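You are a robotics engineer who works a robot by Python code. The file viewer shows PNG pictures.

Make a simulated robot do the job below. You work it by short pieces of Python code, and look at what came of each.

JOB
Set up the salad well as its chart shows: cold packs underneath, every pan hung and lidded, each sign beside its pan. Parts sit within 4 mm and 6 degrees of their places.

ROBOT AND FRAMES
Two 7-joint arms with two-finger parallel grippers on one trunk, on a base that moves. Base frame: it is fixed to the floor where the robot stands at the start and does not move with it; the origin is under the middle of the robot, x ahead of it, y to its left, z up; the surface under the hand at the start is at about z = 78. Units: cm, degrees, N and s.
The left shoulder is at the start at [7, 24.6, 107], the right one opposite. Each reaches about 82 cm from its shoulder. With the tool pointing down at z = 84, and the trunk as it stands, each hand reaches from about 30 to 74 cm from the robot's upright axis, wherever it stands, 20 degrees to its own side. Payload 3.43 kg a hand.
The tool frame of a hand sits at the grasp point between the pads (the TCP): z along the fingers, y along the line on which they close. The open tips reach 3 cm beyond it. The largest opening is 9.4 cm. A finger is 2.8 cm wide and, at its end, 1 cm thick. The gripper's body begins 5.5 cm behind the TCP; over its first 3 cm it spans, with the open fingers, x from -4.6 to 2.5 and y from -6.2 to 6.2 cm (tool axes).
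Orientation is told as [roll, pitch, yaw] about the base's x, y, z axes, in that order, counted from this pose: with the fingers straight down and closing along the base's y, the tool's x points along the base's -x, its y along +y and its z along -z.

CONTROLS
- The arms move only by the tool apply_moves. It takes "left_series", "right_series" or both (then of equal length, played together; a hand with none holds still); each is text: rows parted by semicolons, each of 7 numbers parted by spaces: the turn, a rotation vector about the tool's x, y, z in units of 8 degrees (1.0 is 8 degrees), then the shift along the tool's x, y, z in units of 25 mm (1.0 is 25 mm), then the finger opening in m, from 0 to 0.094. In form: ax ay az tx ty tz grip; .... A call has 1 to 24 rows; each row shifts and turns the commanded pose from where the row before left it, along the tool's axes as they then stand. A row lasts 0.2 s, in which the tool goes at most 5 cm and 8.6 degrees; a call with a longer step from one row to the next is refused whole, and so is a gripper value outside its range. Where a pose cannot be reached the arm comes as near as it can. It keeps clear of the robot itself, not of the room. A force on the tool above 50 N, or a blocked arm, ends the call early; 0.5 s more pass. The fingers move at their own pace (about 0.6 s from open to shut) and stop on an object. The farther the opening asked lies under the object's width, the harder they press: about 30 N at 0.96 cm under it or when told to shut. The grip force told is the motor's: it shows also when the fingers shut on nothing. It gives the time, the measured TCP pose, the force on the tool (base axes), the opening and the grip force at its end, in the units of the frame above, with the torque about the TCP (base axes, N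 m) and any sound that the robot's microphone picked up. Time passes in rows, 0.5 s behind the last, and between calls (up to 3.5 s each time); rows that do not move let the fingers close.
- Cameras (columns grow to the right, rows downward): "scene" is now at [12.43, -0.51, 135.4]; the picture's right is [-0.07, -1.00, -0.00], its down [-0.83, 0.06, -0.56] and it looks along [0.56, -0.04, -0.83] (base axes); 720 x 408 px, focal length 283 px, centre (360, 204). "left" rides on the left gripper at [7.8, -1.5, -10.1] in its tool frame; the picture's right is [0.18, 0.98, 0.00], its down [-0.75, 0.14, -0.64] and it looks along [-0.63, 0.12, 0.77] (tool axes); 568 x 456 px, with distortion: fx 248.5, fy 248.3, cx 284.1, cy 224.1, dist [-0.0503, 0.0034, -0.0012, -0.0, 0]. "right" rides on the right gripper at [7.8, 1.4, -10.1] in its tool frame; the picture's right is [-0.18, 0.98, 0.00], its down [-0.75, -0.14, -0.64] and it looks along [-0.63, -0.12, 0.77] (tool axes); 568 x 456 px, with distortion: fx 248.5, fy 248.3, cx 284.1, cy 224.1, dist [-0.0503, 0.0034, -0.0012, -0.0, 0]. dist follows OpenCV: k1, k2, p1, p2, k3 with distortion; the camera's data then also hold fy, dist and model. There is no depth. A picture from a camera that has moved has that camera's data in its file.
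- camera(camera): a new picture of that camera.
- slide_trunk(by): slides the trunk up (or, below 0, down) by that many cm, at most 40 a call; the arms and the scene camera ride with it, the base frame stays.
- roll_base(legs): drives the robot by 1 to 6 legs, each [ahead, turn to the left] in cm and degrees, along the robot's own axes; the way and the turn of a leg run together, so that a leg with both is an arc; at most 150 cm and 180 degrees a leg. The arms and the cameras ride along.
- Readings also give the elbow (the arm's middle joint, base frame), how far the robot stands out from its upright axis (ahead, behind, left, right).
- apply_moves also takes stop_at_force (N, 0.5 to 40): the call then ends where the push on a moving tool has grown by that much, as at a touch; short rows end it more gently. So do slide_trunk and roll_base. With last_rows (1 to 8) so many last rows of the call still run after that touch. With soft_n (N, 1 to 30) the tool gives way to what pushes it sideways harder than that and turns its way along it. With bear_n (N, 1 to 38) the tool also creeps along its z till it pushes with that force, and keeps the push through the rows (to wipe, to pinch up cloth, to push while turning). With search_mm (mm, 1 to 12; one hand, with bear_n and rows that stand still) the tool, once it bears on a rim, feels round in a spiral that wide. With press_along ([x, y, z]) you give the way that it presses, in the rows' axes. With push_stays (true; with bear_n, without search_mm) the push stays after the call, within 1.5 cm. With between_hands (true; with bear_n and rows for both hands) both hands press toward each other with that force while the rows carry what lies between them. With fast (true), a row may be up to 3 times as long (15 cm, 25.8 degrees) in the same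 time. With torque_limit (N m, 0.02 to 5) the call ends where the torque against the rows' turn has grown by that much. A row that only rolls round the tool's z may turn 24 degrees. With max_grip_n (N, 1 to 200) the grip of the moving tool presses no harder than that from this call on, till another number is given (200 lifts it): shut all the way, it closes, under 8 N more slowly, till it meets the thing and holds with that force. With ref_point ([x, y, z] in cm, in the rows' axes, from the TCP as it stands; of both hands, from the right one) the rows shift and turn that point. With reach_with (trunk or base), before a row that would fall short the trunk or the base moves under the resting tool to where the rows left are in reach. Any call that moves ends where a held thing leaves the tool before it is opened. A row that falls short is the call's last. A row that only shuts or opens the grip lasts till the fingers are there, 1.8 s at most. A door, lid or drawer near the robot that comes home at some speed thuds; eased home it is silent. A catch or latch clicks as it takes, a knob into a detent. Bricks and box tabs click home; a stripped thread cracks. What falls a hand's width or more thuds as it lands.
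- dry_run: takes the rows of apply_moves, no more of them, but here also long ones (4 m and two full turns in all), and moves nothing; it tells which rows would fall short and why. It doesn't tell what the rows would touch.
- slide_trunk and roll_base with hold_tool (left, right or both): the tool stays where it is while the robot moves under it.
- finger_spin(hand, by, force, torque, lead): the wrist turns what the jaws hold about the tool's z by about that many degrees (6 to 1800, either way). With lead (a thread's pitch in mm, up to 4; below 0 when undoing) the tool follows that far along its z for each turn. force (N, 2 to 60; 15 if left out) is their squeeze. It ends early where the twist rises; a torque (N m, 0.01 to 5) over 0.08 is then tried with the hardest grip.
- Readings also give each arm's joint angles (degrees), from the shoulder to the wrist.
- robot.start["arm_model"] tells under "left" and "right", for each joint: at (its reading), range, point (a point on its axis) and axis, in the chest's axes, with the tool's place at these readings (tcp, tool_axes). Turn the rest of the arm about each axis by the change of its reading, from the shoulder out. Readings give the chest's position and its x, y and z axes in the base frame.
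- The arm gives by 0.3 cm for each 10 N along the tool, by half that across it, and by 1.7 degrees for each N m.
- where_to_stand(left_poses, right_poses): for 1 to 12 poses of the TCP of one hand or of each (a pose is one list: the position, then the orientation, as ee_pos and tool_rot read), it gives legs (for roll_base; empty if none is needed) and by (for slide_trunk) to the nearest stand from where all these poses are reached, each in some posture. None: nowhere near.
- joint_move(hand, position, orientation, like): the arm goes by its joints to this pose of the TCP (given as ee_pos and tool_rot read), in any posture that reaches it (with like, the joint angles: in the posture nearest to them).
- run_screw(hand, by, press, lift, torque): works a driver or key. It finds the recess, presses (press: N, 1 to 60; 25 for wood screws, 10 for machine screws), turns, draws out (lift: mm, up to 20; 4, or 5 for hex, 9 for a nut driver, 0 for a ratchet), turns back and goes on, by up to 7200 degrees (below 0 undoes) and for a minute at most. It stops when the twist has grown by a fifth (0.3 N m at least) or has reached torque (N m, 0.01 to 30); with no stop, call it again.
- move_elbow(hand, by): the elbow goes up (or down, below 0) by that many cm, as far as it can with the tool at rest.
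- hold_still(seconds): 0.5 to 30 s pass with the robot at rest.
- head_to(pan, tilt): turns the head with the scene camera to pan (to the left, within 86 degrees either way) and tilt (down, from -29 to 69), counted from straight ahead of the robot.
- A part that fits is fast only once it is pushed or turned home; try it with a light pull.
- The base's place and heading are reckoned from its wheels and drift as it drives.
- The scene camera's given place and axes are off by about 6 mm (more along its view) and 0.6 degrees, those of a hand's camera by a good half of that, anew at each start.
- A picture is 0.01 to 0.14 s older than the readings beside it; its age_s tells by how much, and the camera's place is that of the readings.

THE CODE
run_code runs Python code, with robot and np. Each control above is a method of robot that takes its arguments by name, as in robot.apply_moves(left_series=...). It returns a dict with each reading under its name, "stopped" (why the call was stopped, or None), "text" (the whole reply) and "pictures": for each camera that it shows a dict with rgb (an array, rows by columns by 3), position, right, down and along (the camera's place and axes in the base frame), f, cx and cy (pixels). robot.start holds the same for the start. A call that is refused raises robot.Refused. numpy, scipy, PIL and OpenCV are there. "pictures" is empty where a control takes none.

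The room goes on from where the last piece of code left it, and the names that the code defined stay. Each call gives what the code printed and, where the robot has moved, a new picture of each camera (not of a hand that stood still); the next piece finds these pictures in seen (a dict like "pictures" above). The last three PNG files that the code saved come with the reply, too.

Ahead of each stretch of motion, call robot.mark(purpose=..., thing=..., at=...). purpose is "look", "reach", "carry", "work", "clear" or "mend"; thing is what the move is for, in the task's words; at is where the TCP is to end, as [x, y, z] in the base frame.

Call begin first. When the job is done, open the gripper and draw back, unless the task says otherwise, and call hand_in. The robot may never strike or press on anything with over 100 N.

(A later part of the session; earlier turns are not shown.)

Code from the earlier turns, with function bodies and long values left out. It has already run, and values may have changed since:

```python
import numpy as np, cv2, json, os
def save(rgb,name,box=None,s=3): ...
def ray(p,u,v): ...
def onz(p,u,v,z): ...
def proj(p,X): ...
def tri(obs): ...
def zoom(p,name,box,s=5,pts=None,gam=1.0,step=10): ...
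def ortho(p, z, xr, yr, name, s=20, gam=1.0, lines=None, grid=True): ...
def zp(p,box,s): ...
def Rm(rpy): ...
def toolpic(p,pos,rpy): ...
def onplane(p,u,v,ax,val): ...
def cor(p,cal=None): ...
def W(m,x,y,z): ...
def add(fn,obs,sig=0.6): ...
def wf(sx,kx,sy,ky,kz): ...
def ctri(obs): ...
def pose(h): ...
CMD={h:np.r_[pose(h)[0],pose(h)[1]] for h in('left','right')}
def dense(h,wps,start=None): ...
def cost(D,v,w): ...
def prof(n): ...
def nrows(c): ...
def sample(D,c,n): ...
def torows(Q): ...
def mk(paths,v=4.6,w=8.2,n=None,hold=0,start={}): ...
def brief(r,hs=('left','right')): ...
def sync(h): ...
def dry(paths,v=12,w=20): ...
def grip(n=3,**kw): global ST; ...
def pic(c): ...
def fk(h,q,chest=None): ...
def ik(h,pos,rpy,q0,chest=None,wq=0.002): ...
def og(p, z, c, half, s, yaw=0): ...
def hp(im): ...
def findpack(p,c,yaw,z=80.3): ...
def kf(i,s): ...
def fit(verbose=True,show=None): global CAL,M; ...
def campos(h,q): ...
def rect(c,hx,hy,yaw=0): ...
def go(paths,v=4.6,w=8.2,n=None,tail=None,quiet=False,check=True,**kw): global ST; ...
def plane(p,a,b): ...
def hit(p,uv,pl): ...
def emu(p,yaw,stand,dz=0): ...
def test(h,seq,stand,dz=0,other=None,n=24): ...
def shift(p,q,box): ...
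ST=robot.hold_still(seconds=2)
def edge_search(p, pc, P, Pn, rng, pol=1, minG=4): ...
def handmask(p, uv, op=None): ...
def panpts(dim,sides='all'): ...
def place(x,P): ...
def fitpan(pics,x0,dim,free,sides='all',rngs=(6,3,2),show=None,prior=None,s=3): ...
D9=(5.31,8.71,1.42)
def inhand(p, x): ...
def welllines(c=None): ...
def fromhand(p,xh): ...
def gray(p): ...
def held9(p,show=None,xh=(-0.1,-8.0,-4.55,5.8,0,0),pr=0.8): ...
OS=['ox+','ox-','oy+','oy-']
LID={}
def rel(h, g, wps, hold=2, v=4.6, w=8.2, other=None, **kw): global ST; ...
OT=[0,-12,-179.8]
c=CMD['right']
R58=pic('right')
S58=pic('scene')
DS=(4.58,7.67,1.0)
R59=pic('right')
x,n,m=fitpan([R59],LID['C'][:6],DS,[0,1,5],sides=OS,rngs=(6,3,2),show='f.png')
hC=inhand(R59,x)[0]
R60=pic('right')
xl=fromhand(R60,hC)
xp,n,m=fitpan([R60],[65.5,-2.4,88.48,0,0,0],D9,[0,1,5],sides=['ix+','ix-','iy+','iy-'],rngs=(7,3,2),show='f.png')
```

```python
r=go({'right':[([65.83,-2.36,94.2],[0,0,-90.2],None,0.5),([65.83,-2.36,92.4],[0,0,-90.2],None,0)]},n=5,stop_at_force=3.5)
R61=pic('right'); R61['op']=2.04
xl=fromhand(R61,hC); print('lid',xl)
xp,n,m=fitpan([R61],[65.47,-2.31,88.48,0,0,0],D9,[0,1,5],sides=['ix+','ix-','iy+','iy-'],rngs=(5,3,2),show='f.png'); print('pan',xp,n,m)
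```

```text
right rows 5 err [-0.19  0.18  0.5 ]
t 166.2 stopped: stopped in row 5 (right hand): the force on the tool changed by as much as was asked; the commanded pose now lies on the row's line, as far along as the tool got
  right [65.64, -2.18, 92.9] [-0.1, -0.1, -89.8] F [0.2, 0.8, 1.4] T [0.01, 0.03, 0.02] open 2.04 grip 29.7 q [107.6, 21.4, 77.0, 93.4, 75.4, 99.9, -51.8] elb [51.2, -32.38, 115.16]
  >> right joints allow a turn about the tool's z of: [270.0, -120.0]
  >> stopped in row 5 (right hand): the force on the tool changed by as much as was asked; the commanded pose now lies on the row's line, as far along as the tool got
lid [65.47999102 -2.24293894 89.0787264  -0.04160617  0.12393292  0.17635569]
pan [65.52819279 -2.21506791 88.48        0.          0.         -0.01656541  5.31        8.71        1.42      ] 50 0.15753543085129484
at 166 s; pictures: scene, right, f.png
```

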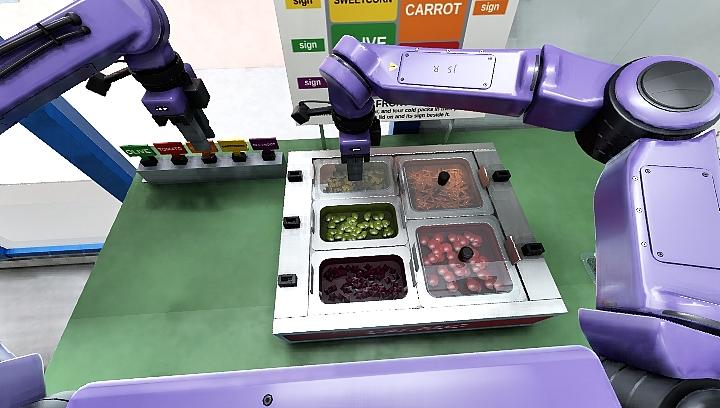

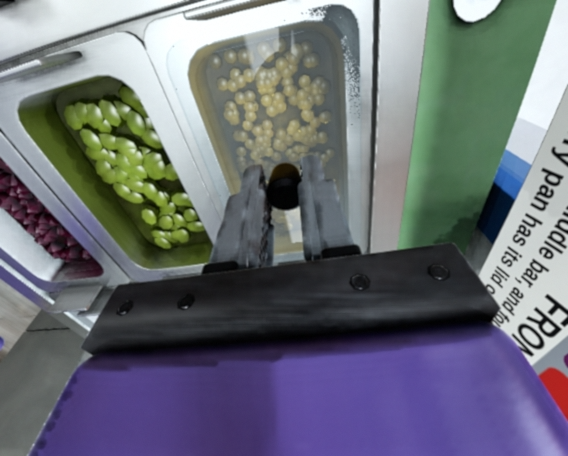

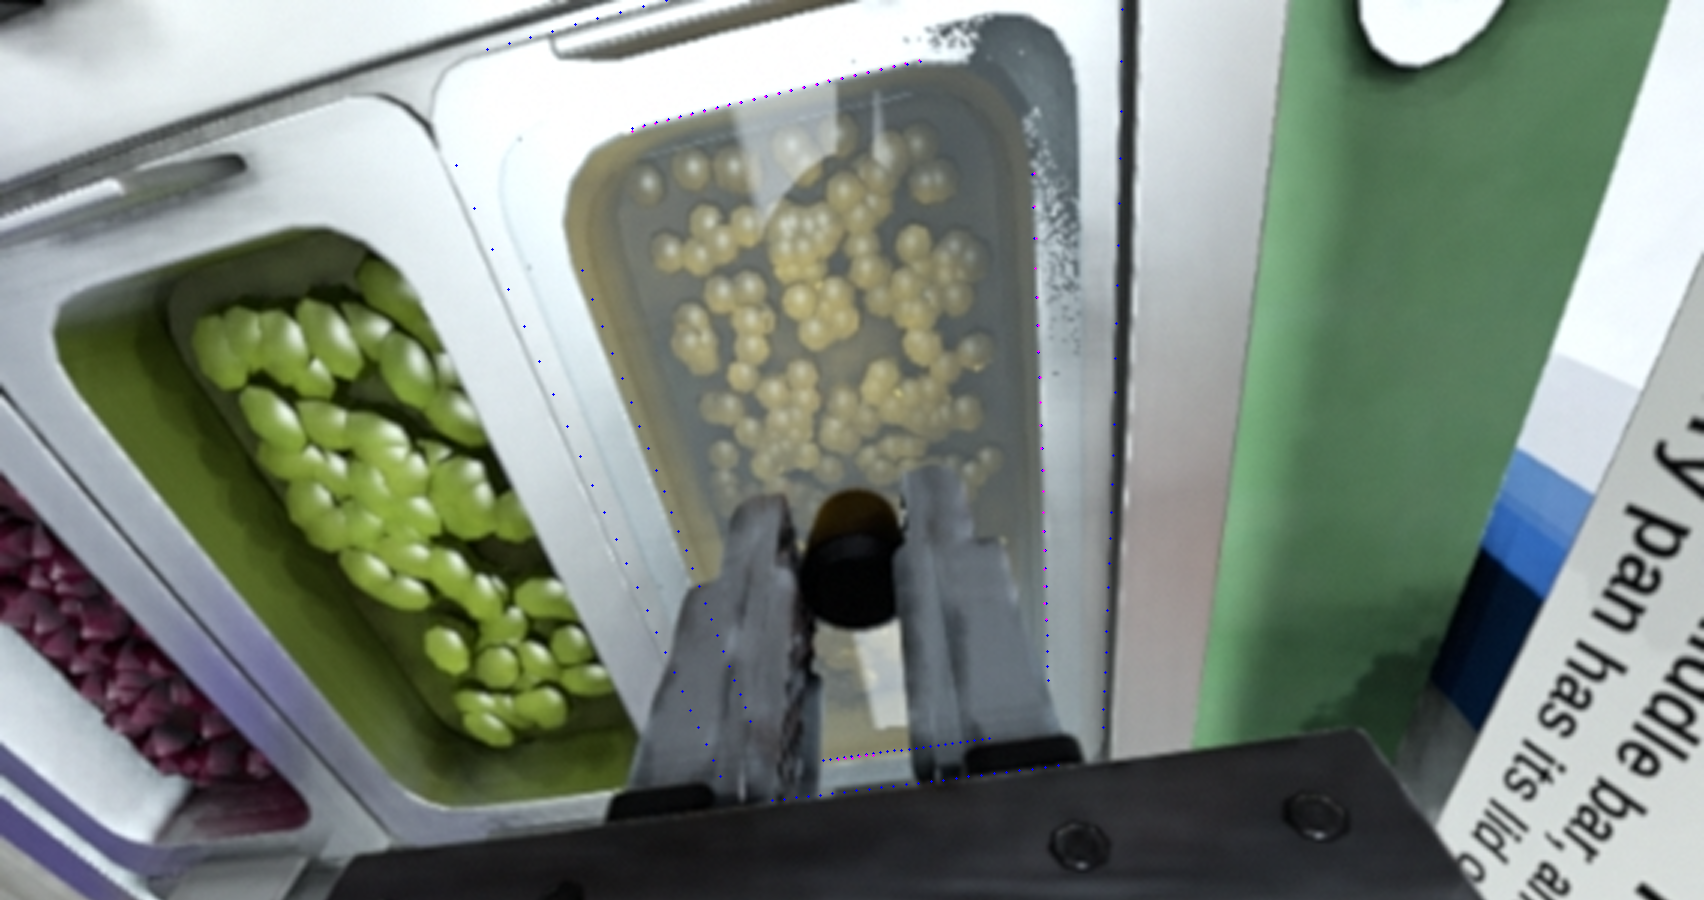

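```python
robot.mark(purpose='reach',thing='lid for the olive pan',at=[41.92,-53.92,82.6])
c=CMD['right']
OD=[0,0,-180.5]
r=rel('right',0.04,[([c[0],c[1],98],[0,0,-90],None,2.5),([54,-30,98],[0,0,-140],None,8),([42.0,-53.95,93],OD,None,4),([42.0,-53.95,82.52],OD,None,0)])
R62=pic('right'); R62['op']=4.0
x,n,m=fitpan([R62],LID['D'][:6],DS,[0,1,5],sides=OS,rngs=(6,3,2),show='f.png'); print(x,n,m, inhand(R62,x)[0])
x,n,m=fitpan([R62],LID['E'][:6],DS,[0,1,5],sides=OS,rngs=(6,3,2)); print('E',x,n,m)
```

```text
right rows 20 err [-0.32  0.04  0.  ]
t 170.9 stopped: None
  right [41.68, -53.91, 82.52] [0.0, 0.2, 179.6] F [-0.8, 0.3, 0.7] T [0.02, -0.01, -0.03] open 4.06 grip 0.0 q [123.7, 135.7, 62.5, 124.0, 24.7, 125.6, -51.6] elb [9.35, -46.81, 96.41]
  >> right joints allow a turn about the tool's z of: [260.0, -140.0]
[ 41.85190404 -54.1883387   78.95         0.           0.         -89.56548067   4.58         7.67         1.        ] 24 0.19290584477443987 [-0.23228148  0.13289457 -3.60568081 -0.1362984   0.12194803 90.89549614]
E [ 40.1436424  -66.76630361  78.95         0.           0.         -90.92689133   4.58         7.67         1.        ] 45 0.17974268539257182
at 171 s; pictures: scene, right, f.png
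```

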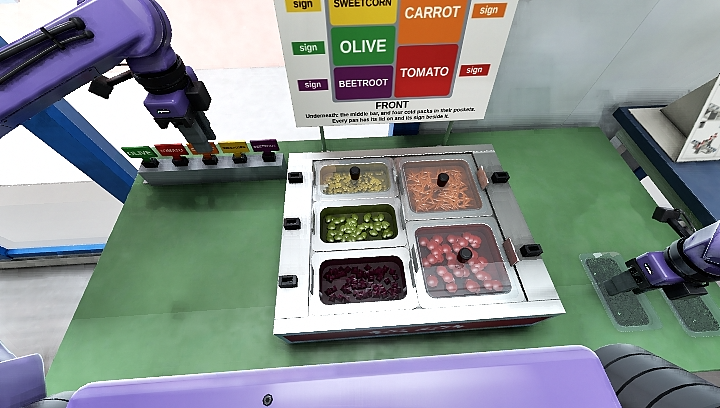

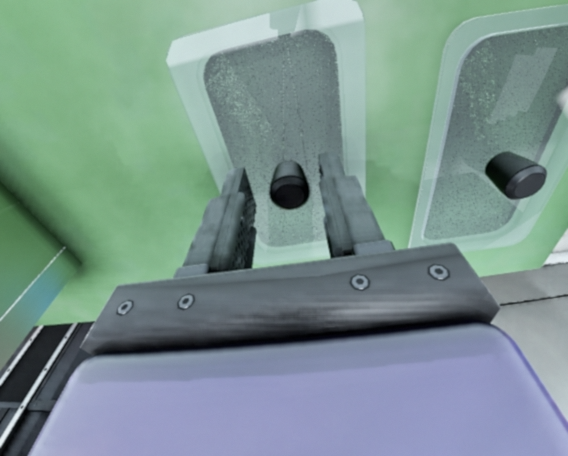

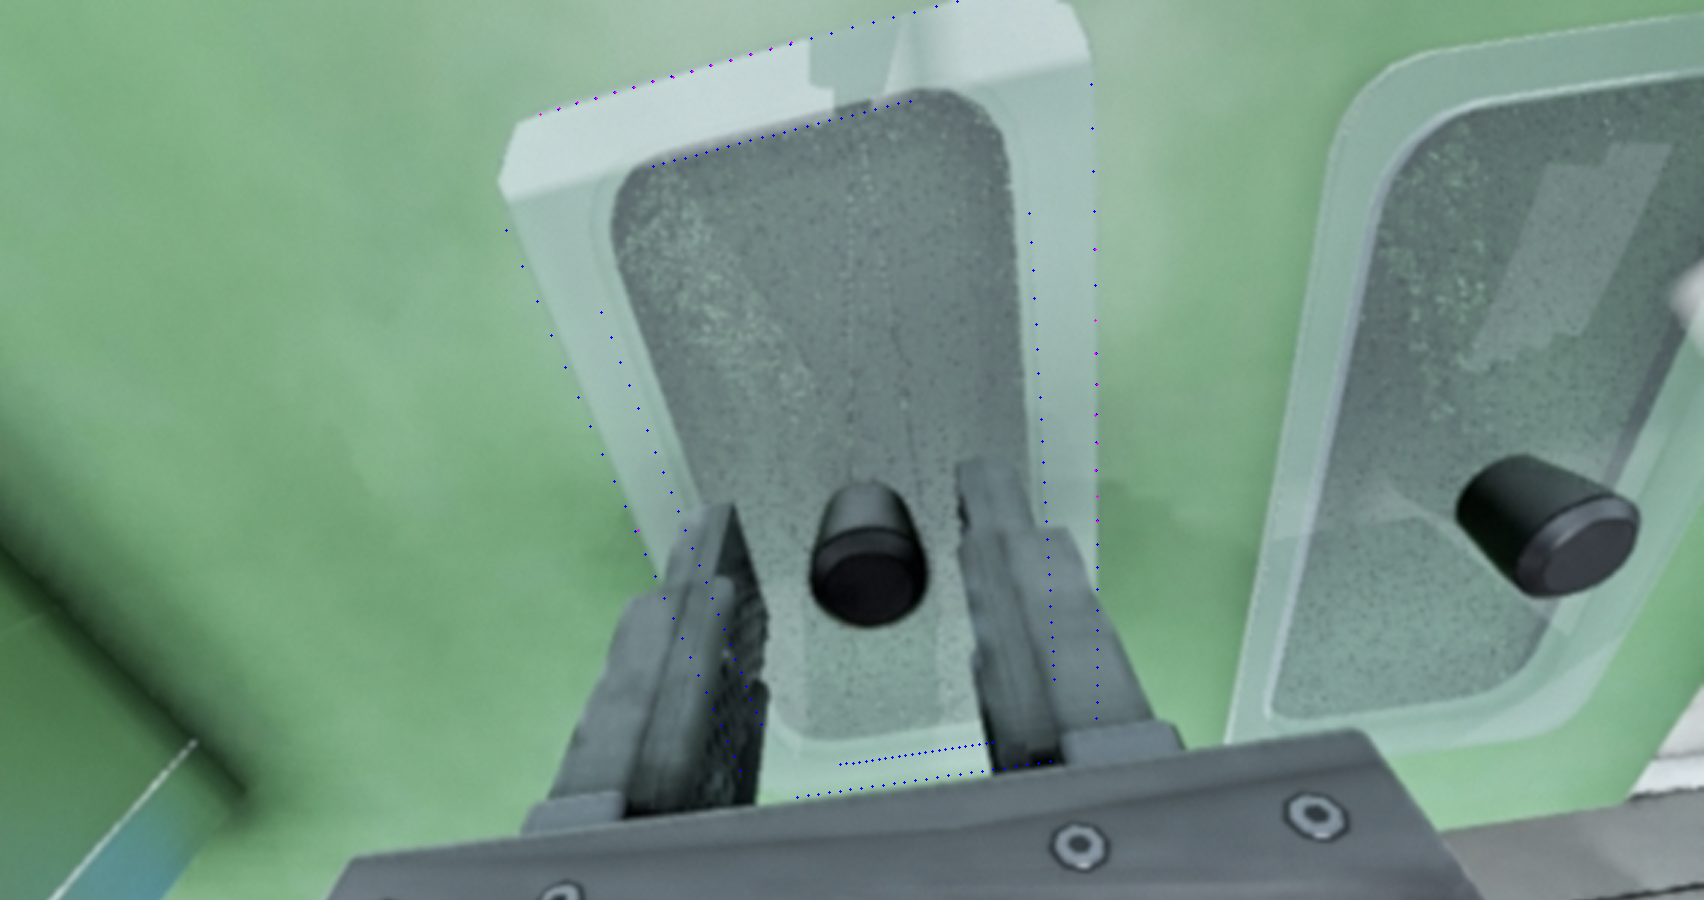

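```python
r=grip(1,right=0.0)
R63=pic('right'); R63['op']=ST['right_opening']
def lidpic(p):
    # the lid's flange is told from the green table by its blue share
    q=dict(p); a=np.asarray(p['rgb']).astype(float); b=np.clip(128+4*(a[...,2]-0.8*a[...,1]),0,255); q['rgb']=np.dstack([b]*3); q.pop('gray',None); q.pop('g',None); return q
x,n,m=fitpan([lidpic(R63)],[41.8,-54.0,78.95,0,0,-90.3],DS,[0,1,5],sides=OS,rngs=(6,3,2),show='f.png'); hD=inhand(R63,x)[0]; print(x,n,m,hD)
x2,n,m=fitpan([lidpic(R63)],x[:6],DS,[0,1,2,5],sides=OS,rngs=(3,2)); print(x2,n,m)
x,n,m=fitpan([lidpic(R63)],LID['E'][:6],DS,[0,1,5],sides=OS,rngs=(6,3,2)); print('E',x,n,m)
```

```text
t 171.4 stopped: None
  right [41.83, -53.84, 82.51] [0.1, 0.3, 179.6] F [-0.5, 0.4, 1.7] T [-0.03, 0.04, -0.06] open 2.04 grip 30.3 q [123.7, 135.8, 62.4, 124.2, 24.6, 125.6, -51.5] elb [9.03, -46.71, 96.22]
  >> right joints allow a turn about the tool's z of: [260.0, -140.0]
[ 41.7874976  -53.81700133  78.95         0.           0.         -89.88633142   4.58         7.67         1.        ] 57 0.20004892003639835 [-0.28055505 -0.09626786 -3.63166858 -0.16030317  0.15233593 90.57080564]
[ 41.7929595  -53.82147629  78.89821124   0.           0.         -89.83074302   4.58         7.67         1.        ] 57 0.14043354665359153
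E [ 40.01376166 -66.69617567  78.95         0.           0.         -91.01861974   4.58         7.67         1.        ] 45 0.09147686351579812
at 171 s; pictures: scene, right, f.png
```

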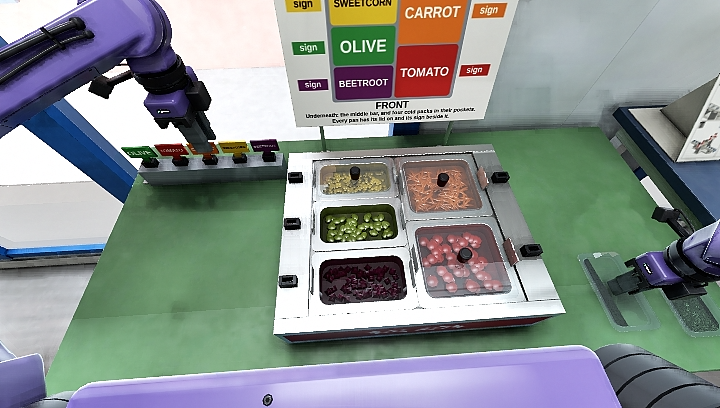

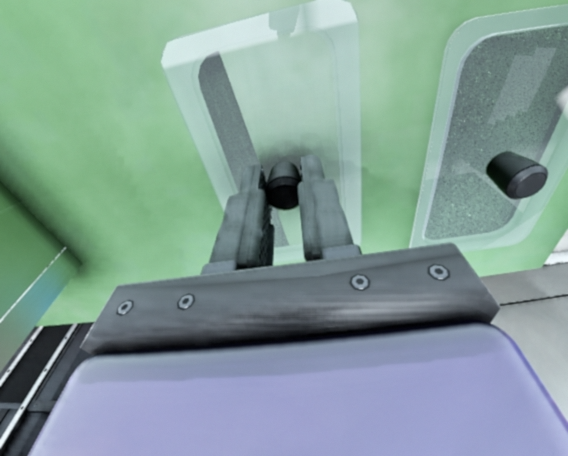

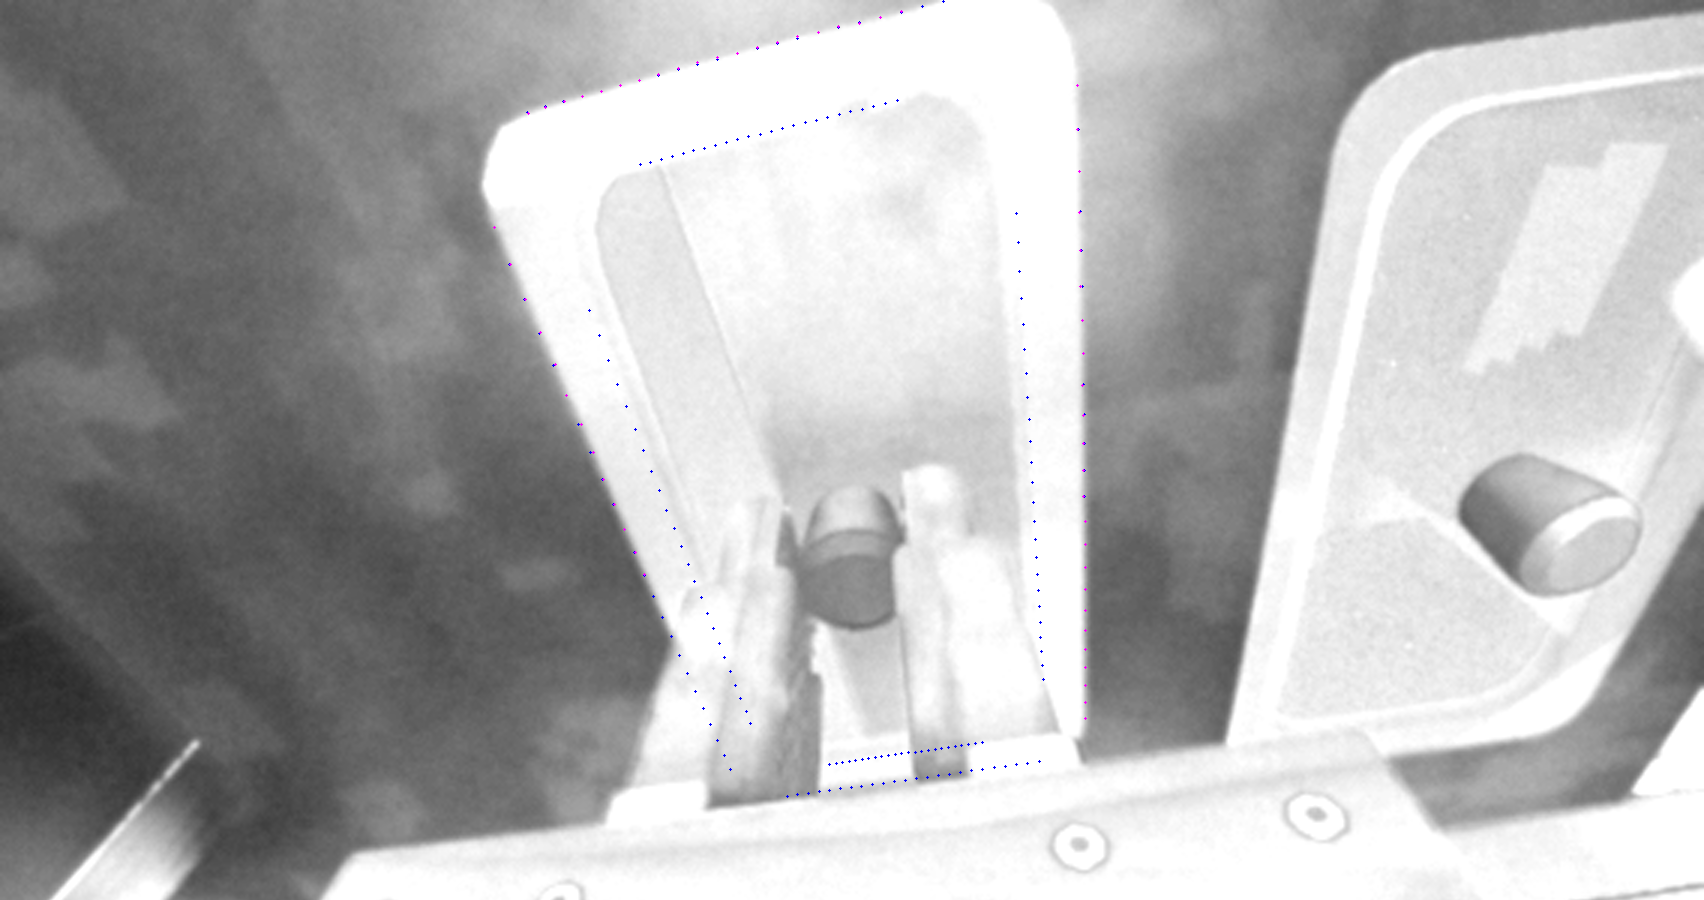

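```python
LID['E']=x
robot.mark(purpose='carry',thing='lid for the olive pan',at=[54.95,-2.6,92.7])
OO=[0,0,-90.6]
r=go({'right':[([42.5,-53.0,98.5],OD,None,6),([52,-26,98.5],[0,0,-132],None,8),([55.1,-2.62,98.5],OO,None,2.5),([55.1,-2.62,95.3],OO,None,0)]})
R64=pic('right'); R64['op']=2.04
xl=fromhand(R64,hD); print('lid',xl)
xp,n,m=fitpan([R64],[54.85,-2.4,88.48,0,0,0],D9,[0,1,5],sides=['ix+','ix-','iy+','iy-'],rngs=(7,3,2),show='f.png'); print('pan',xp,n,m)
```

```text
right rows 17 err [ 0.03 -0.07  0.2 ]
t 175.4 stopped: None
  right [55.13, -2.69, 95.5] [-0.1, 0.1, -90.8] F [0.1, -0.1, -1.3] T [-0.02, -0.01, 0.04] open 2.04 grip 30.2 q [107.0, 28.8, 86.4, 115.8, 71.8, 106.4, -36.7] elb [49.99, -35.92, 114.97]
  >> right joints allow a turn about the tool's z of: [240.0, -130.0]
lid [54.82485985 -2.28731009 91.79470791 -0.20139658  0.29238493 -0.36246516]
pan [54.74691056 -2.16786789 88.48        0.          0.         -0.02257793  5.31        8.71        1.42      ] 64 0.2861629677026899
at 175 s; pictures: scene, right, f.png
```

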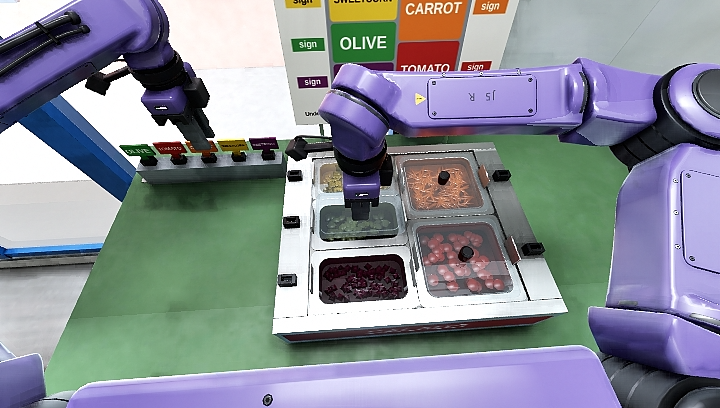

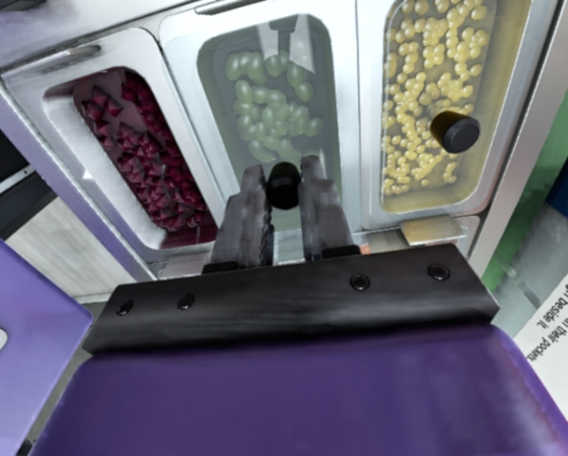

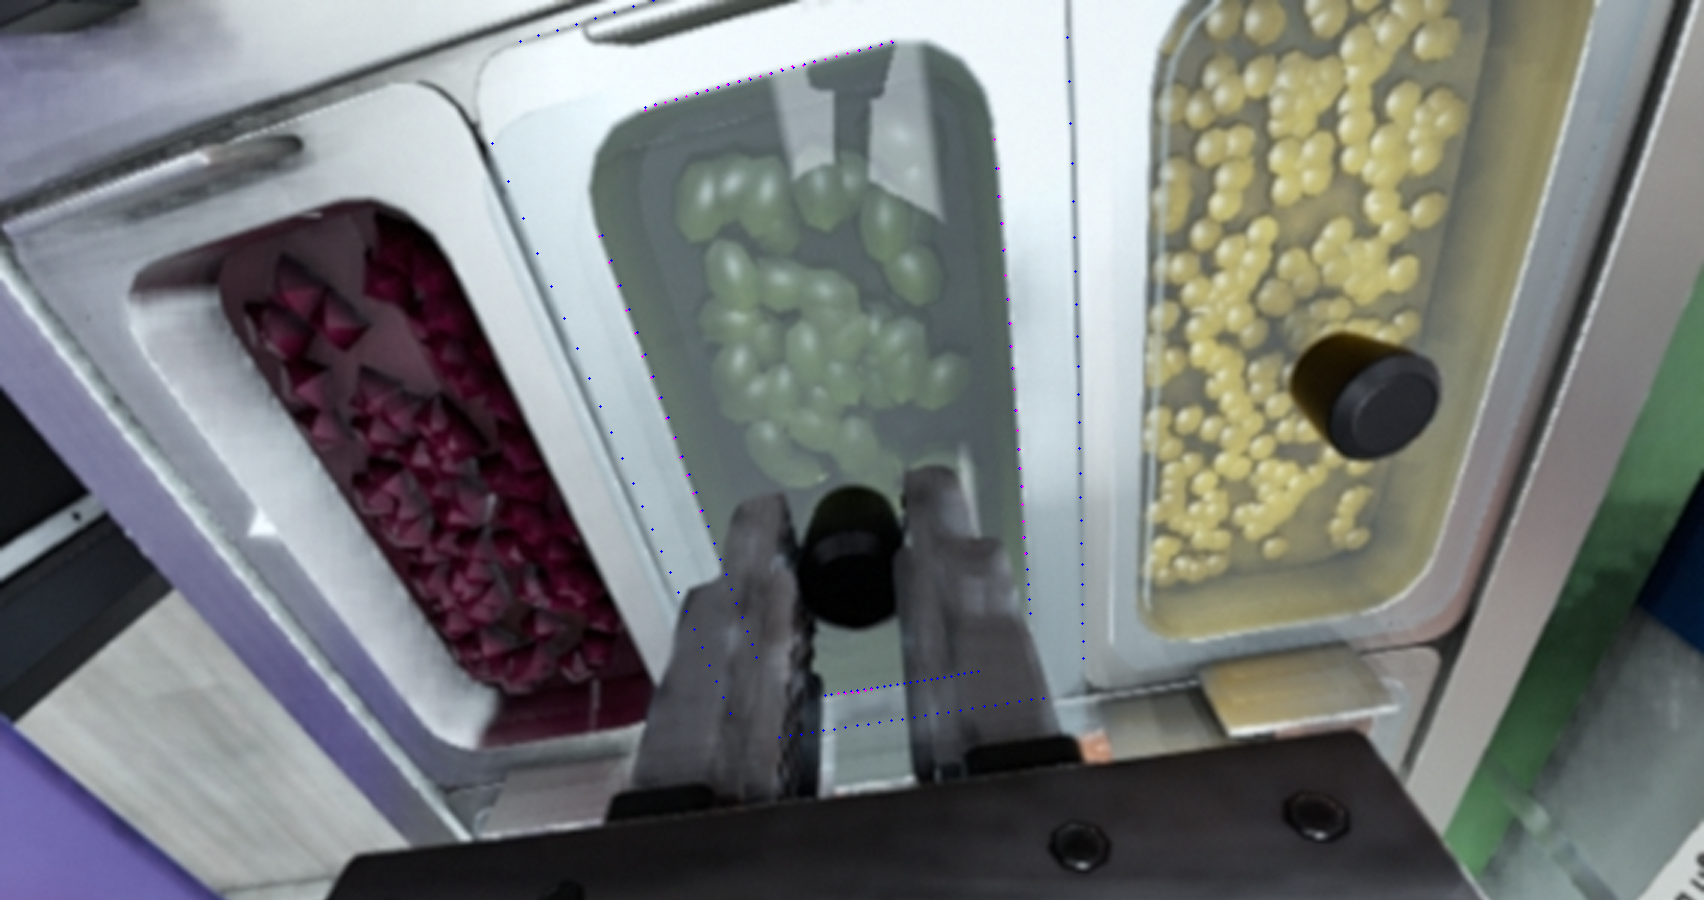

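```python
OO=[0,0,-90.3]
r=go({'right':[([55.03,-2.53,94.0],OO,None,0.5),([55.03,-2.53,92.1],OO,None,0)]},n=5,stop_at_force=3.5)
R65=pic('right'); R65['op']=2.04
xl=fromhand(R65,hD); print('lid',xl)
xp,n,m=fitpan([R65],[54.75,-2.2,88.48,0,0,0],D9,[0,1,5],sides=['ix+','ix-','iy+','iy-'],rngs=(5,3,2),show='f.png'); print('pan',xp,n,m)
```

```text
right rows 5 err [-0.05 -0.11  0.49]
t 177.4 stopped: stopped in row 5 (right hand): the force on the tool changed by as much as was asked; the commanded pose now lies on the row's line, as far along as the tool got
  right [54.98, -2.64, 92.59] [0.1, 0.0, -90.9] F [-0.5, -0.3, 0.1] T [0.03, -0.04, 0.03] open 2.04 grip 30.2 q [104.5, 28.5, 84.3, 116.6, 69.6, 103.4, -34.4] elb [50.49, -35.69, 113.47]
  >> right joints allow a turn about the tool's z of: [250.0, -140.0]
  >> stopped in row 5 (right hand): the force on the tool changed by as much as was asked; the commanded pose now lies on the row's line, as far along as the tool got
lid [54.94748135 -2.38763932 89.17615985 -0.18764807  0.07795464 -0.27300024]
pan [54.83066537 -2.37126513 88.48        0.          0.          0.95208564  5.31        8.71        1.42      ] 46 0.2595964225354296
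at 177 s; pictures: scene, right, f.png
```

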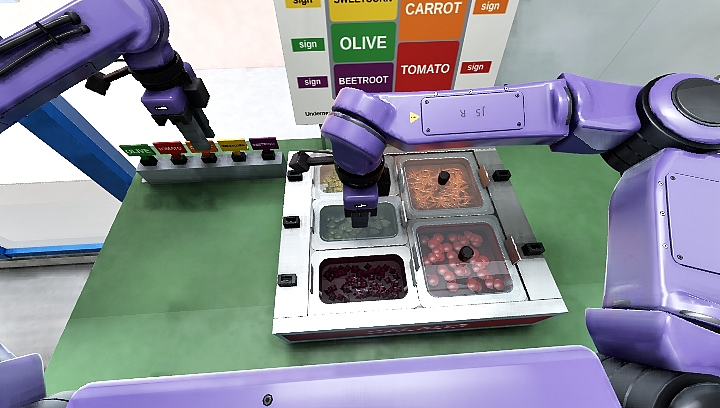

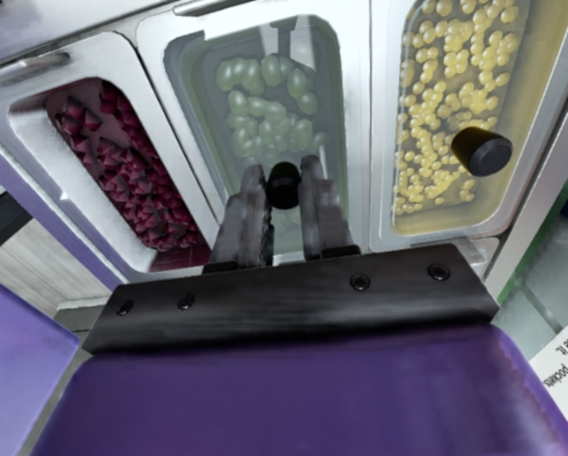

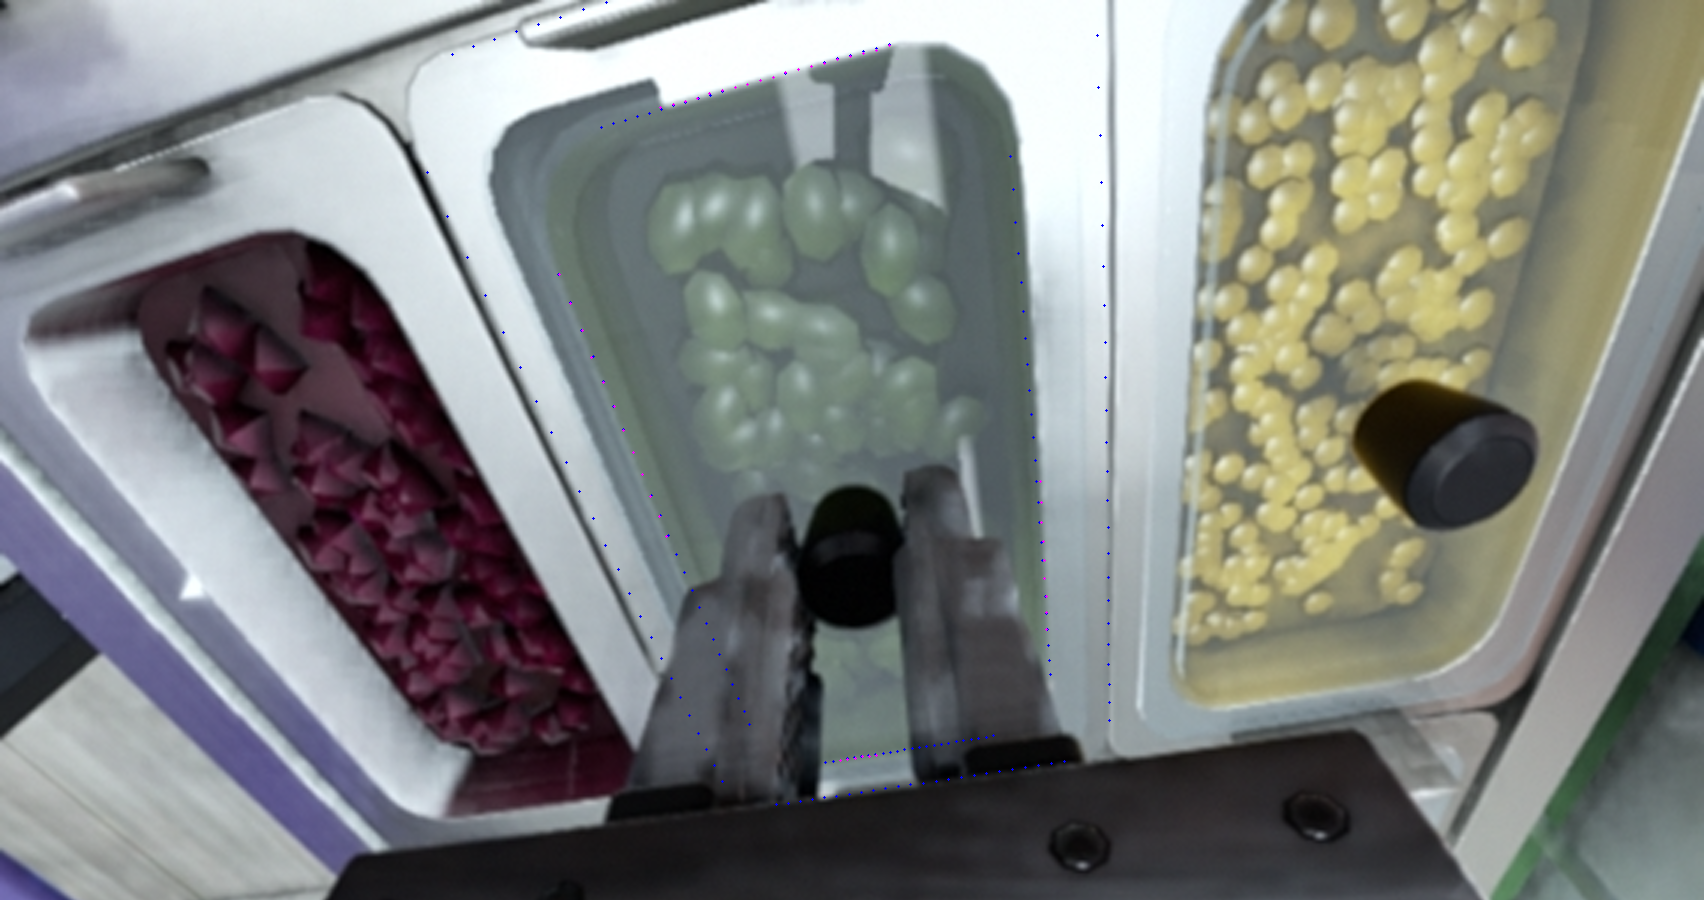

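```python
robot.mark(purpose='reach',thing='lid for the beetroot pan',at=[40.05,-66.65,82.6])
c=CMD['right']
OE=[0,0,-181]
r=rel('right',0.04,[([c[0],c[1],98],[0,0,-90.5],None,2.5),([51,-32,98],[0,0,-140],None,8),([40.25,-66.68,93],OE,None,4),([40.25,-66.68,82.55],OE,None,0)])
R66=pic('right'); R66['op']=4.0
x,n,m=fitpan([lidpic(R66)],LID['E'][:6],DS,[0,1,5],sides=OS,rngs=(8,3,2)); h=inhand(R66,x)[0]; print(x,n,m,h)
assert n>30 and abs(h[0]+0.15)<0.4 and abs(h[1])<0.6 and not r['stopped']
r=grip(1,right=0.0)
R67=pic('right'); R67['op']=ST['right_opening']
x,n,m=fitpan([lidpic(R67)],x[:6],DS,[0,1,5],sides=OS,rngs=(8,3,2),show='f.png'); hE=inhand(R67,x)[0]; print(x,n,m,hE)
```

```text
right rows 22 err [ 0.29 -0.09 -0.02]
t 182.5 stopped: None
  right [40.54, -66.77, 82.53] [-0.2, -0.2, 179.4] F [-0.1, 0.1, -0.1] T [0.02, 0.0, -0.01] open 4.04 grip 0.0 q [118.3, 125.9, 69.3, 97.6, 35.3, 116.9, -64.6] elb [11.94, -49.68, 99.68]
  >> right joints allow a turn about the tool's z of: [280.0, -120.0]
[ 40.09241751 -67.0454762   78.95         0.           0.         -90.92209888   4.58         7.67         1.        ] 48 0.28147617259209523 [ 0.32316249  0.31200464 -3.59997433  0.21260563 -0.22267929 89.56645204]
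Traceback (most recent call last):
  File "code101", line 7, in <module>
    assert n>30 and abs(h[0]+0.15)<0.4 and abs(h[1])<0.6 and not r['stopped']
           ^^^^^^^^^^^^^^^^^^^^^^^^^^^^^^^^^^^^^^^^^^^^^^^^^^^^^^^^^^^^^^^^^^
AssertionError
at 182 s; pictures: scene, right
```

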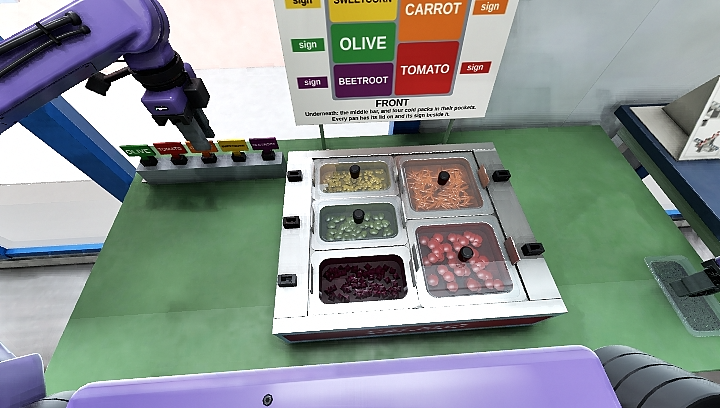

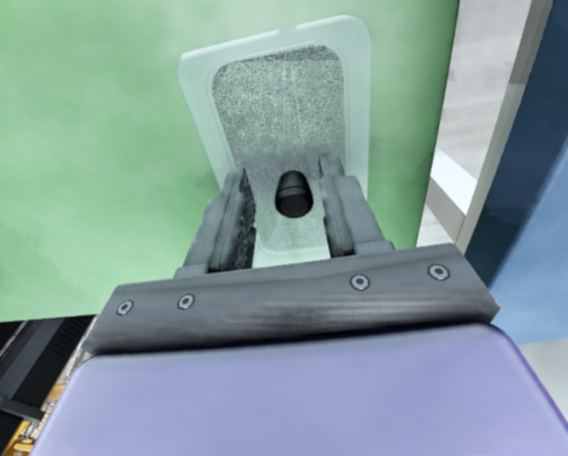

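```python
r=go({'right':[([39.8,-67.03,82.55],[0,0,-181.2],0.04,0)]},n=1,tail=[0.0,0.0,0.0])
R67=pic('right'); R67['op']=ST['right_opening']
x,n,m=fitpan([lidpic(R67)],x[:6],DS,[0,1,5],sides=OS,rngs=(8,3,2),show='f.png'); hE=inhand(R67,x)[0]; print(x,n,m,hE)
```

```text
right rows 4 err [0.47 0.01 0.04]
t 183.5 stopped: None
  right [40.27, -67.02, 82.59] [-0.1, -0.2, 179.0] F [-0.3, -0.6, 0.9] T [0.0, -0.02, 0.0] open 2.06 grip 30.0 q [118.0, 126.3, 69.9, 97.4, 35.2, 117.0, -64.9] elb [11.31, -49.68, 99.26]
  >> right joints allow a turn about the tool's z of: [280.0, -120.0]
[ 39.80788746 -66.85334707  78.95         0.           0.         -91.41286276   4.58         7.67         1.        ] 59 0.3009528467638724 [ 0.11314923 -0.09436672 -3.64412105  0.09308614 -0.18073148 89.57091885]
at 184 s; pictures: scene, right, f.png
```

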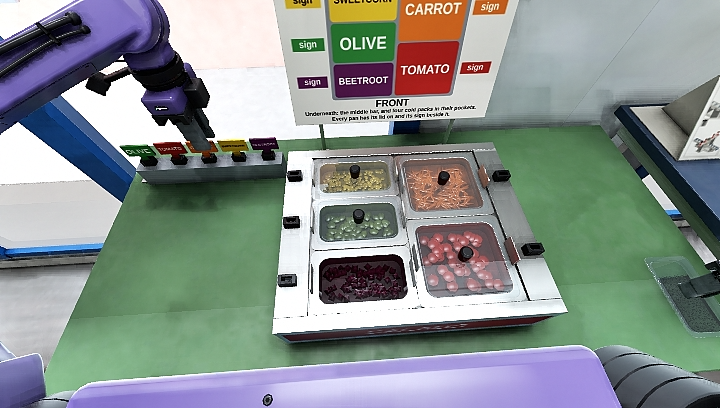

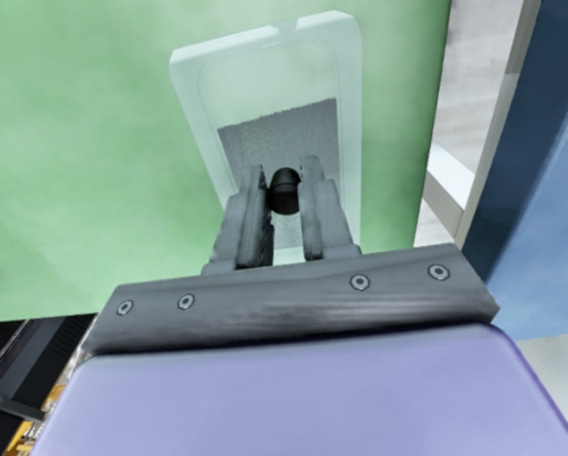

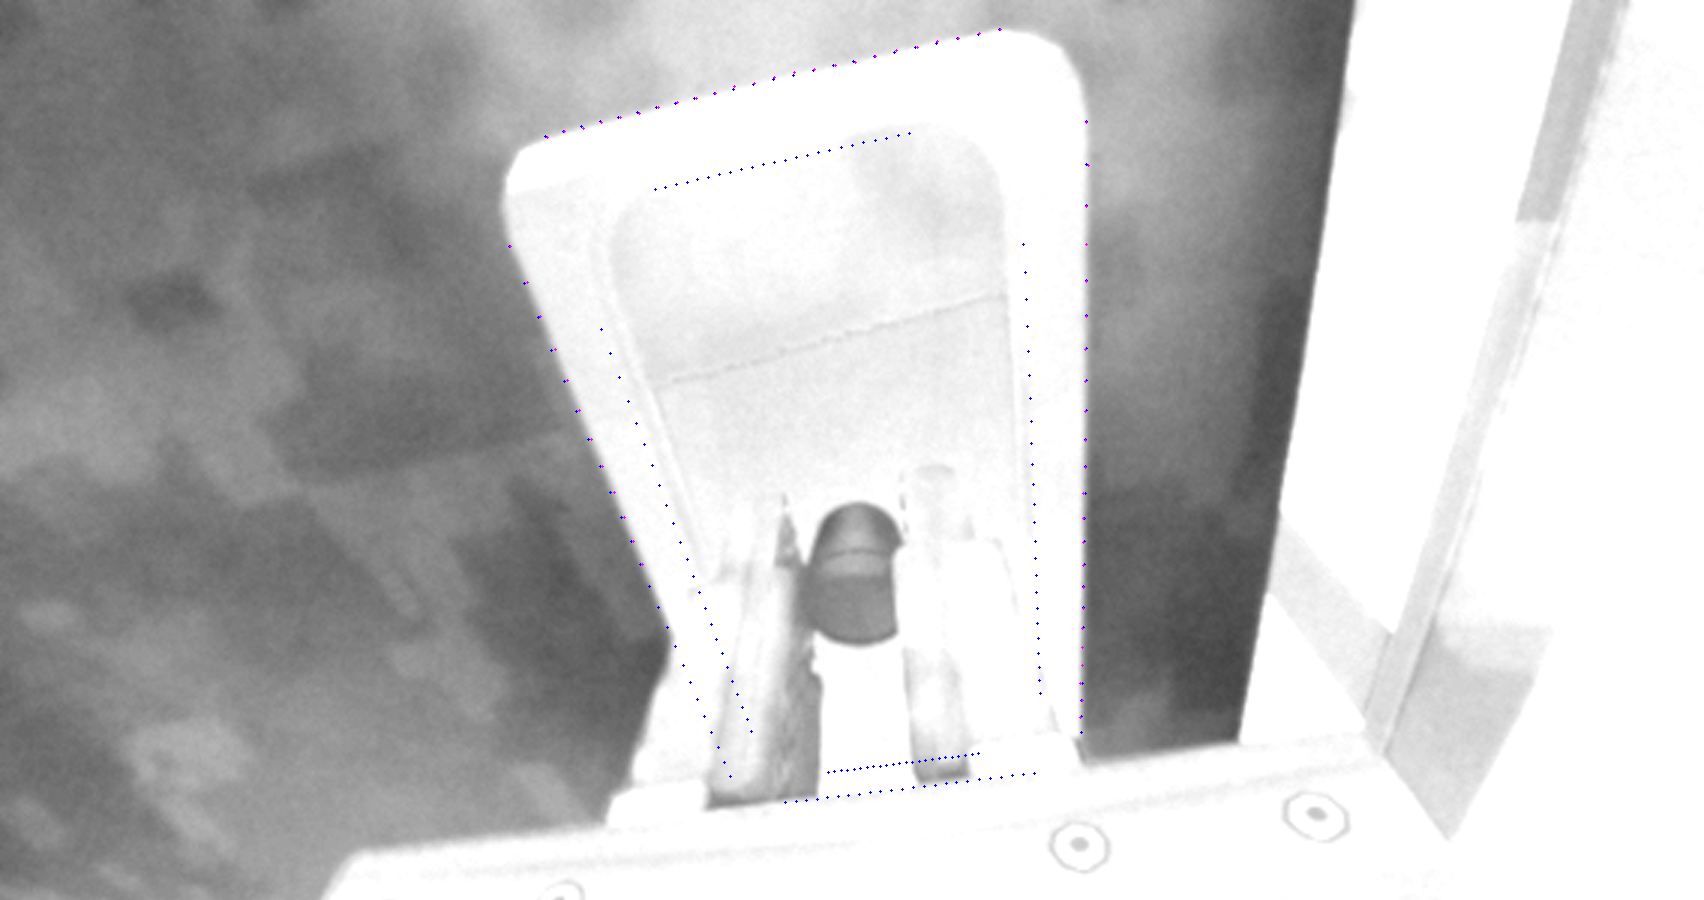

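```python
robot.mark(purpose='carry',thing='lid for the beetroot pan',at=[44.1,-2.25,92.7])
OO=[0,0,-89.6]
r=go({'right':[([40.8,-65,98.5],[0,0,-181],None,7),([53,-27,98.5],[0,0,-128],None,12),([44.15,-2.25,98.5],OO,None,2.5),([44.15,-2.25,95.3],OO,None,0)]})
R68=pic('right'); R68['op']=2.04
xl=fromhand(R68,hE); print('lid',xl)
xp,n,m=fitpan([R68],[43.95,-2.35,88.48,0,0,0],D9,[0,1,5],sides=['ix+','ix-','iy+','iy-'],rngs=(7,3,2),show='f.png'); print('pan',xp,n,m)
```

```text
right rows 20 err [ -0.32 -53.62   3.1 ]
t 185.5 stopped: stopped in row 8 (right hand): the held thing left the tool; the commanded pose is now the measured one
  right [43.83, -55.87, 98.4] [0.3, -0.1, -168.0] F [-1.6, -0.4, 0.2] T [0.03, 0.01, 0.0] open 0.0 grip 20.5 q [102.7, 119.2, 99.5, 116.6, 35.8, 144.6, -72.1] elb [12.82, -51.06, 105.29]
  >> right joints allow a turn about the tool's z of: [260.0, -110.0]
  >> stopped in row 8 (right hand): the held thing left the tool; the commanded pose is now the measured one
lid [ 43.43911112 -55.8204913   94.80781541   0.08661828  -0.45560091 -78.33241649]
numpy/_core/fromnumeric.py:3860: RuntimeWarning: Mean of empty slice.
  return _methods._mean(a, axis=axis, dtype=dtype,
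numpy/_core/_methods.py:144: RuntimeWarning: invalid value encountered in scalar divide
  ret = ret.dtype.type(ret / rcount)
pan [43.95 -2.35 88.48  0.    0.    0.    5.31  8.71  1.42] 0 nan
at 185 s; pictures: scene, right, f.png
```

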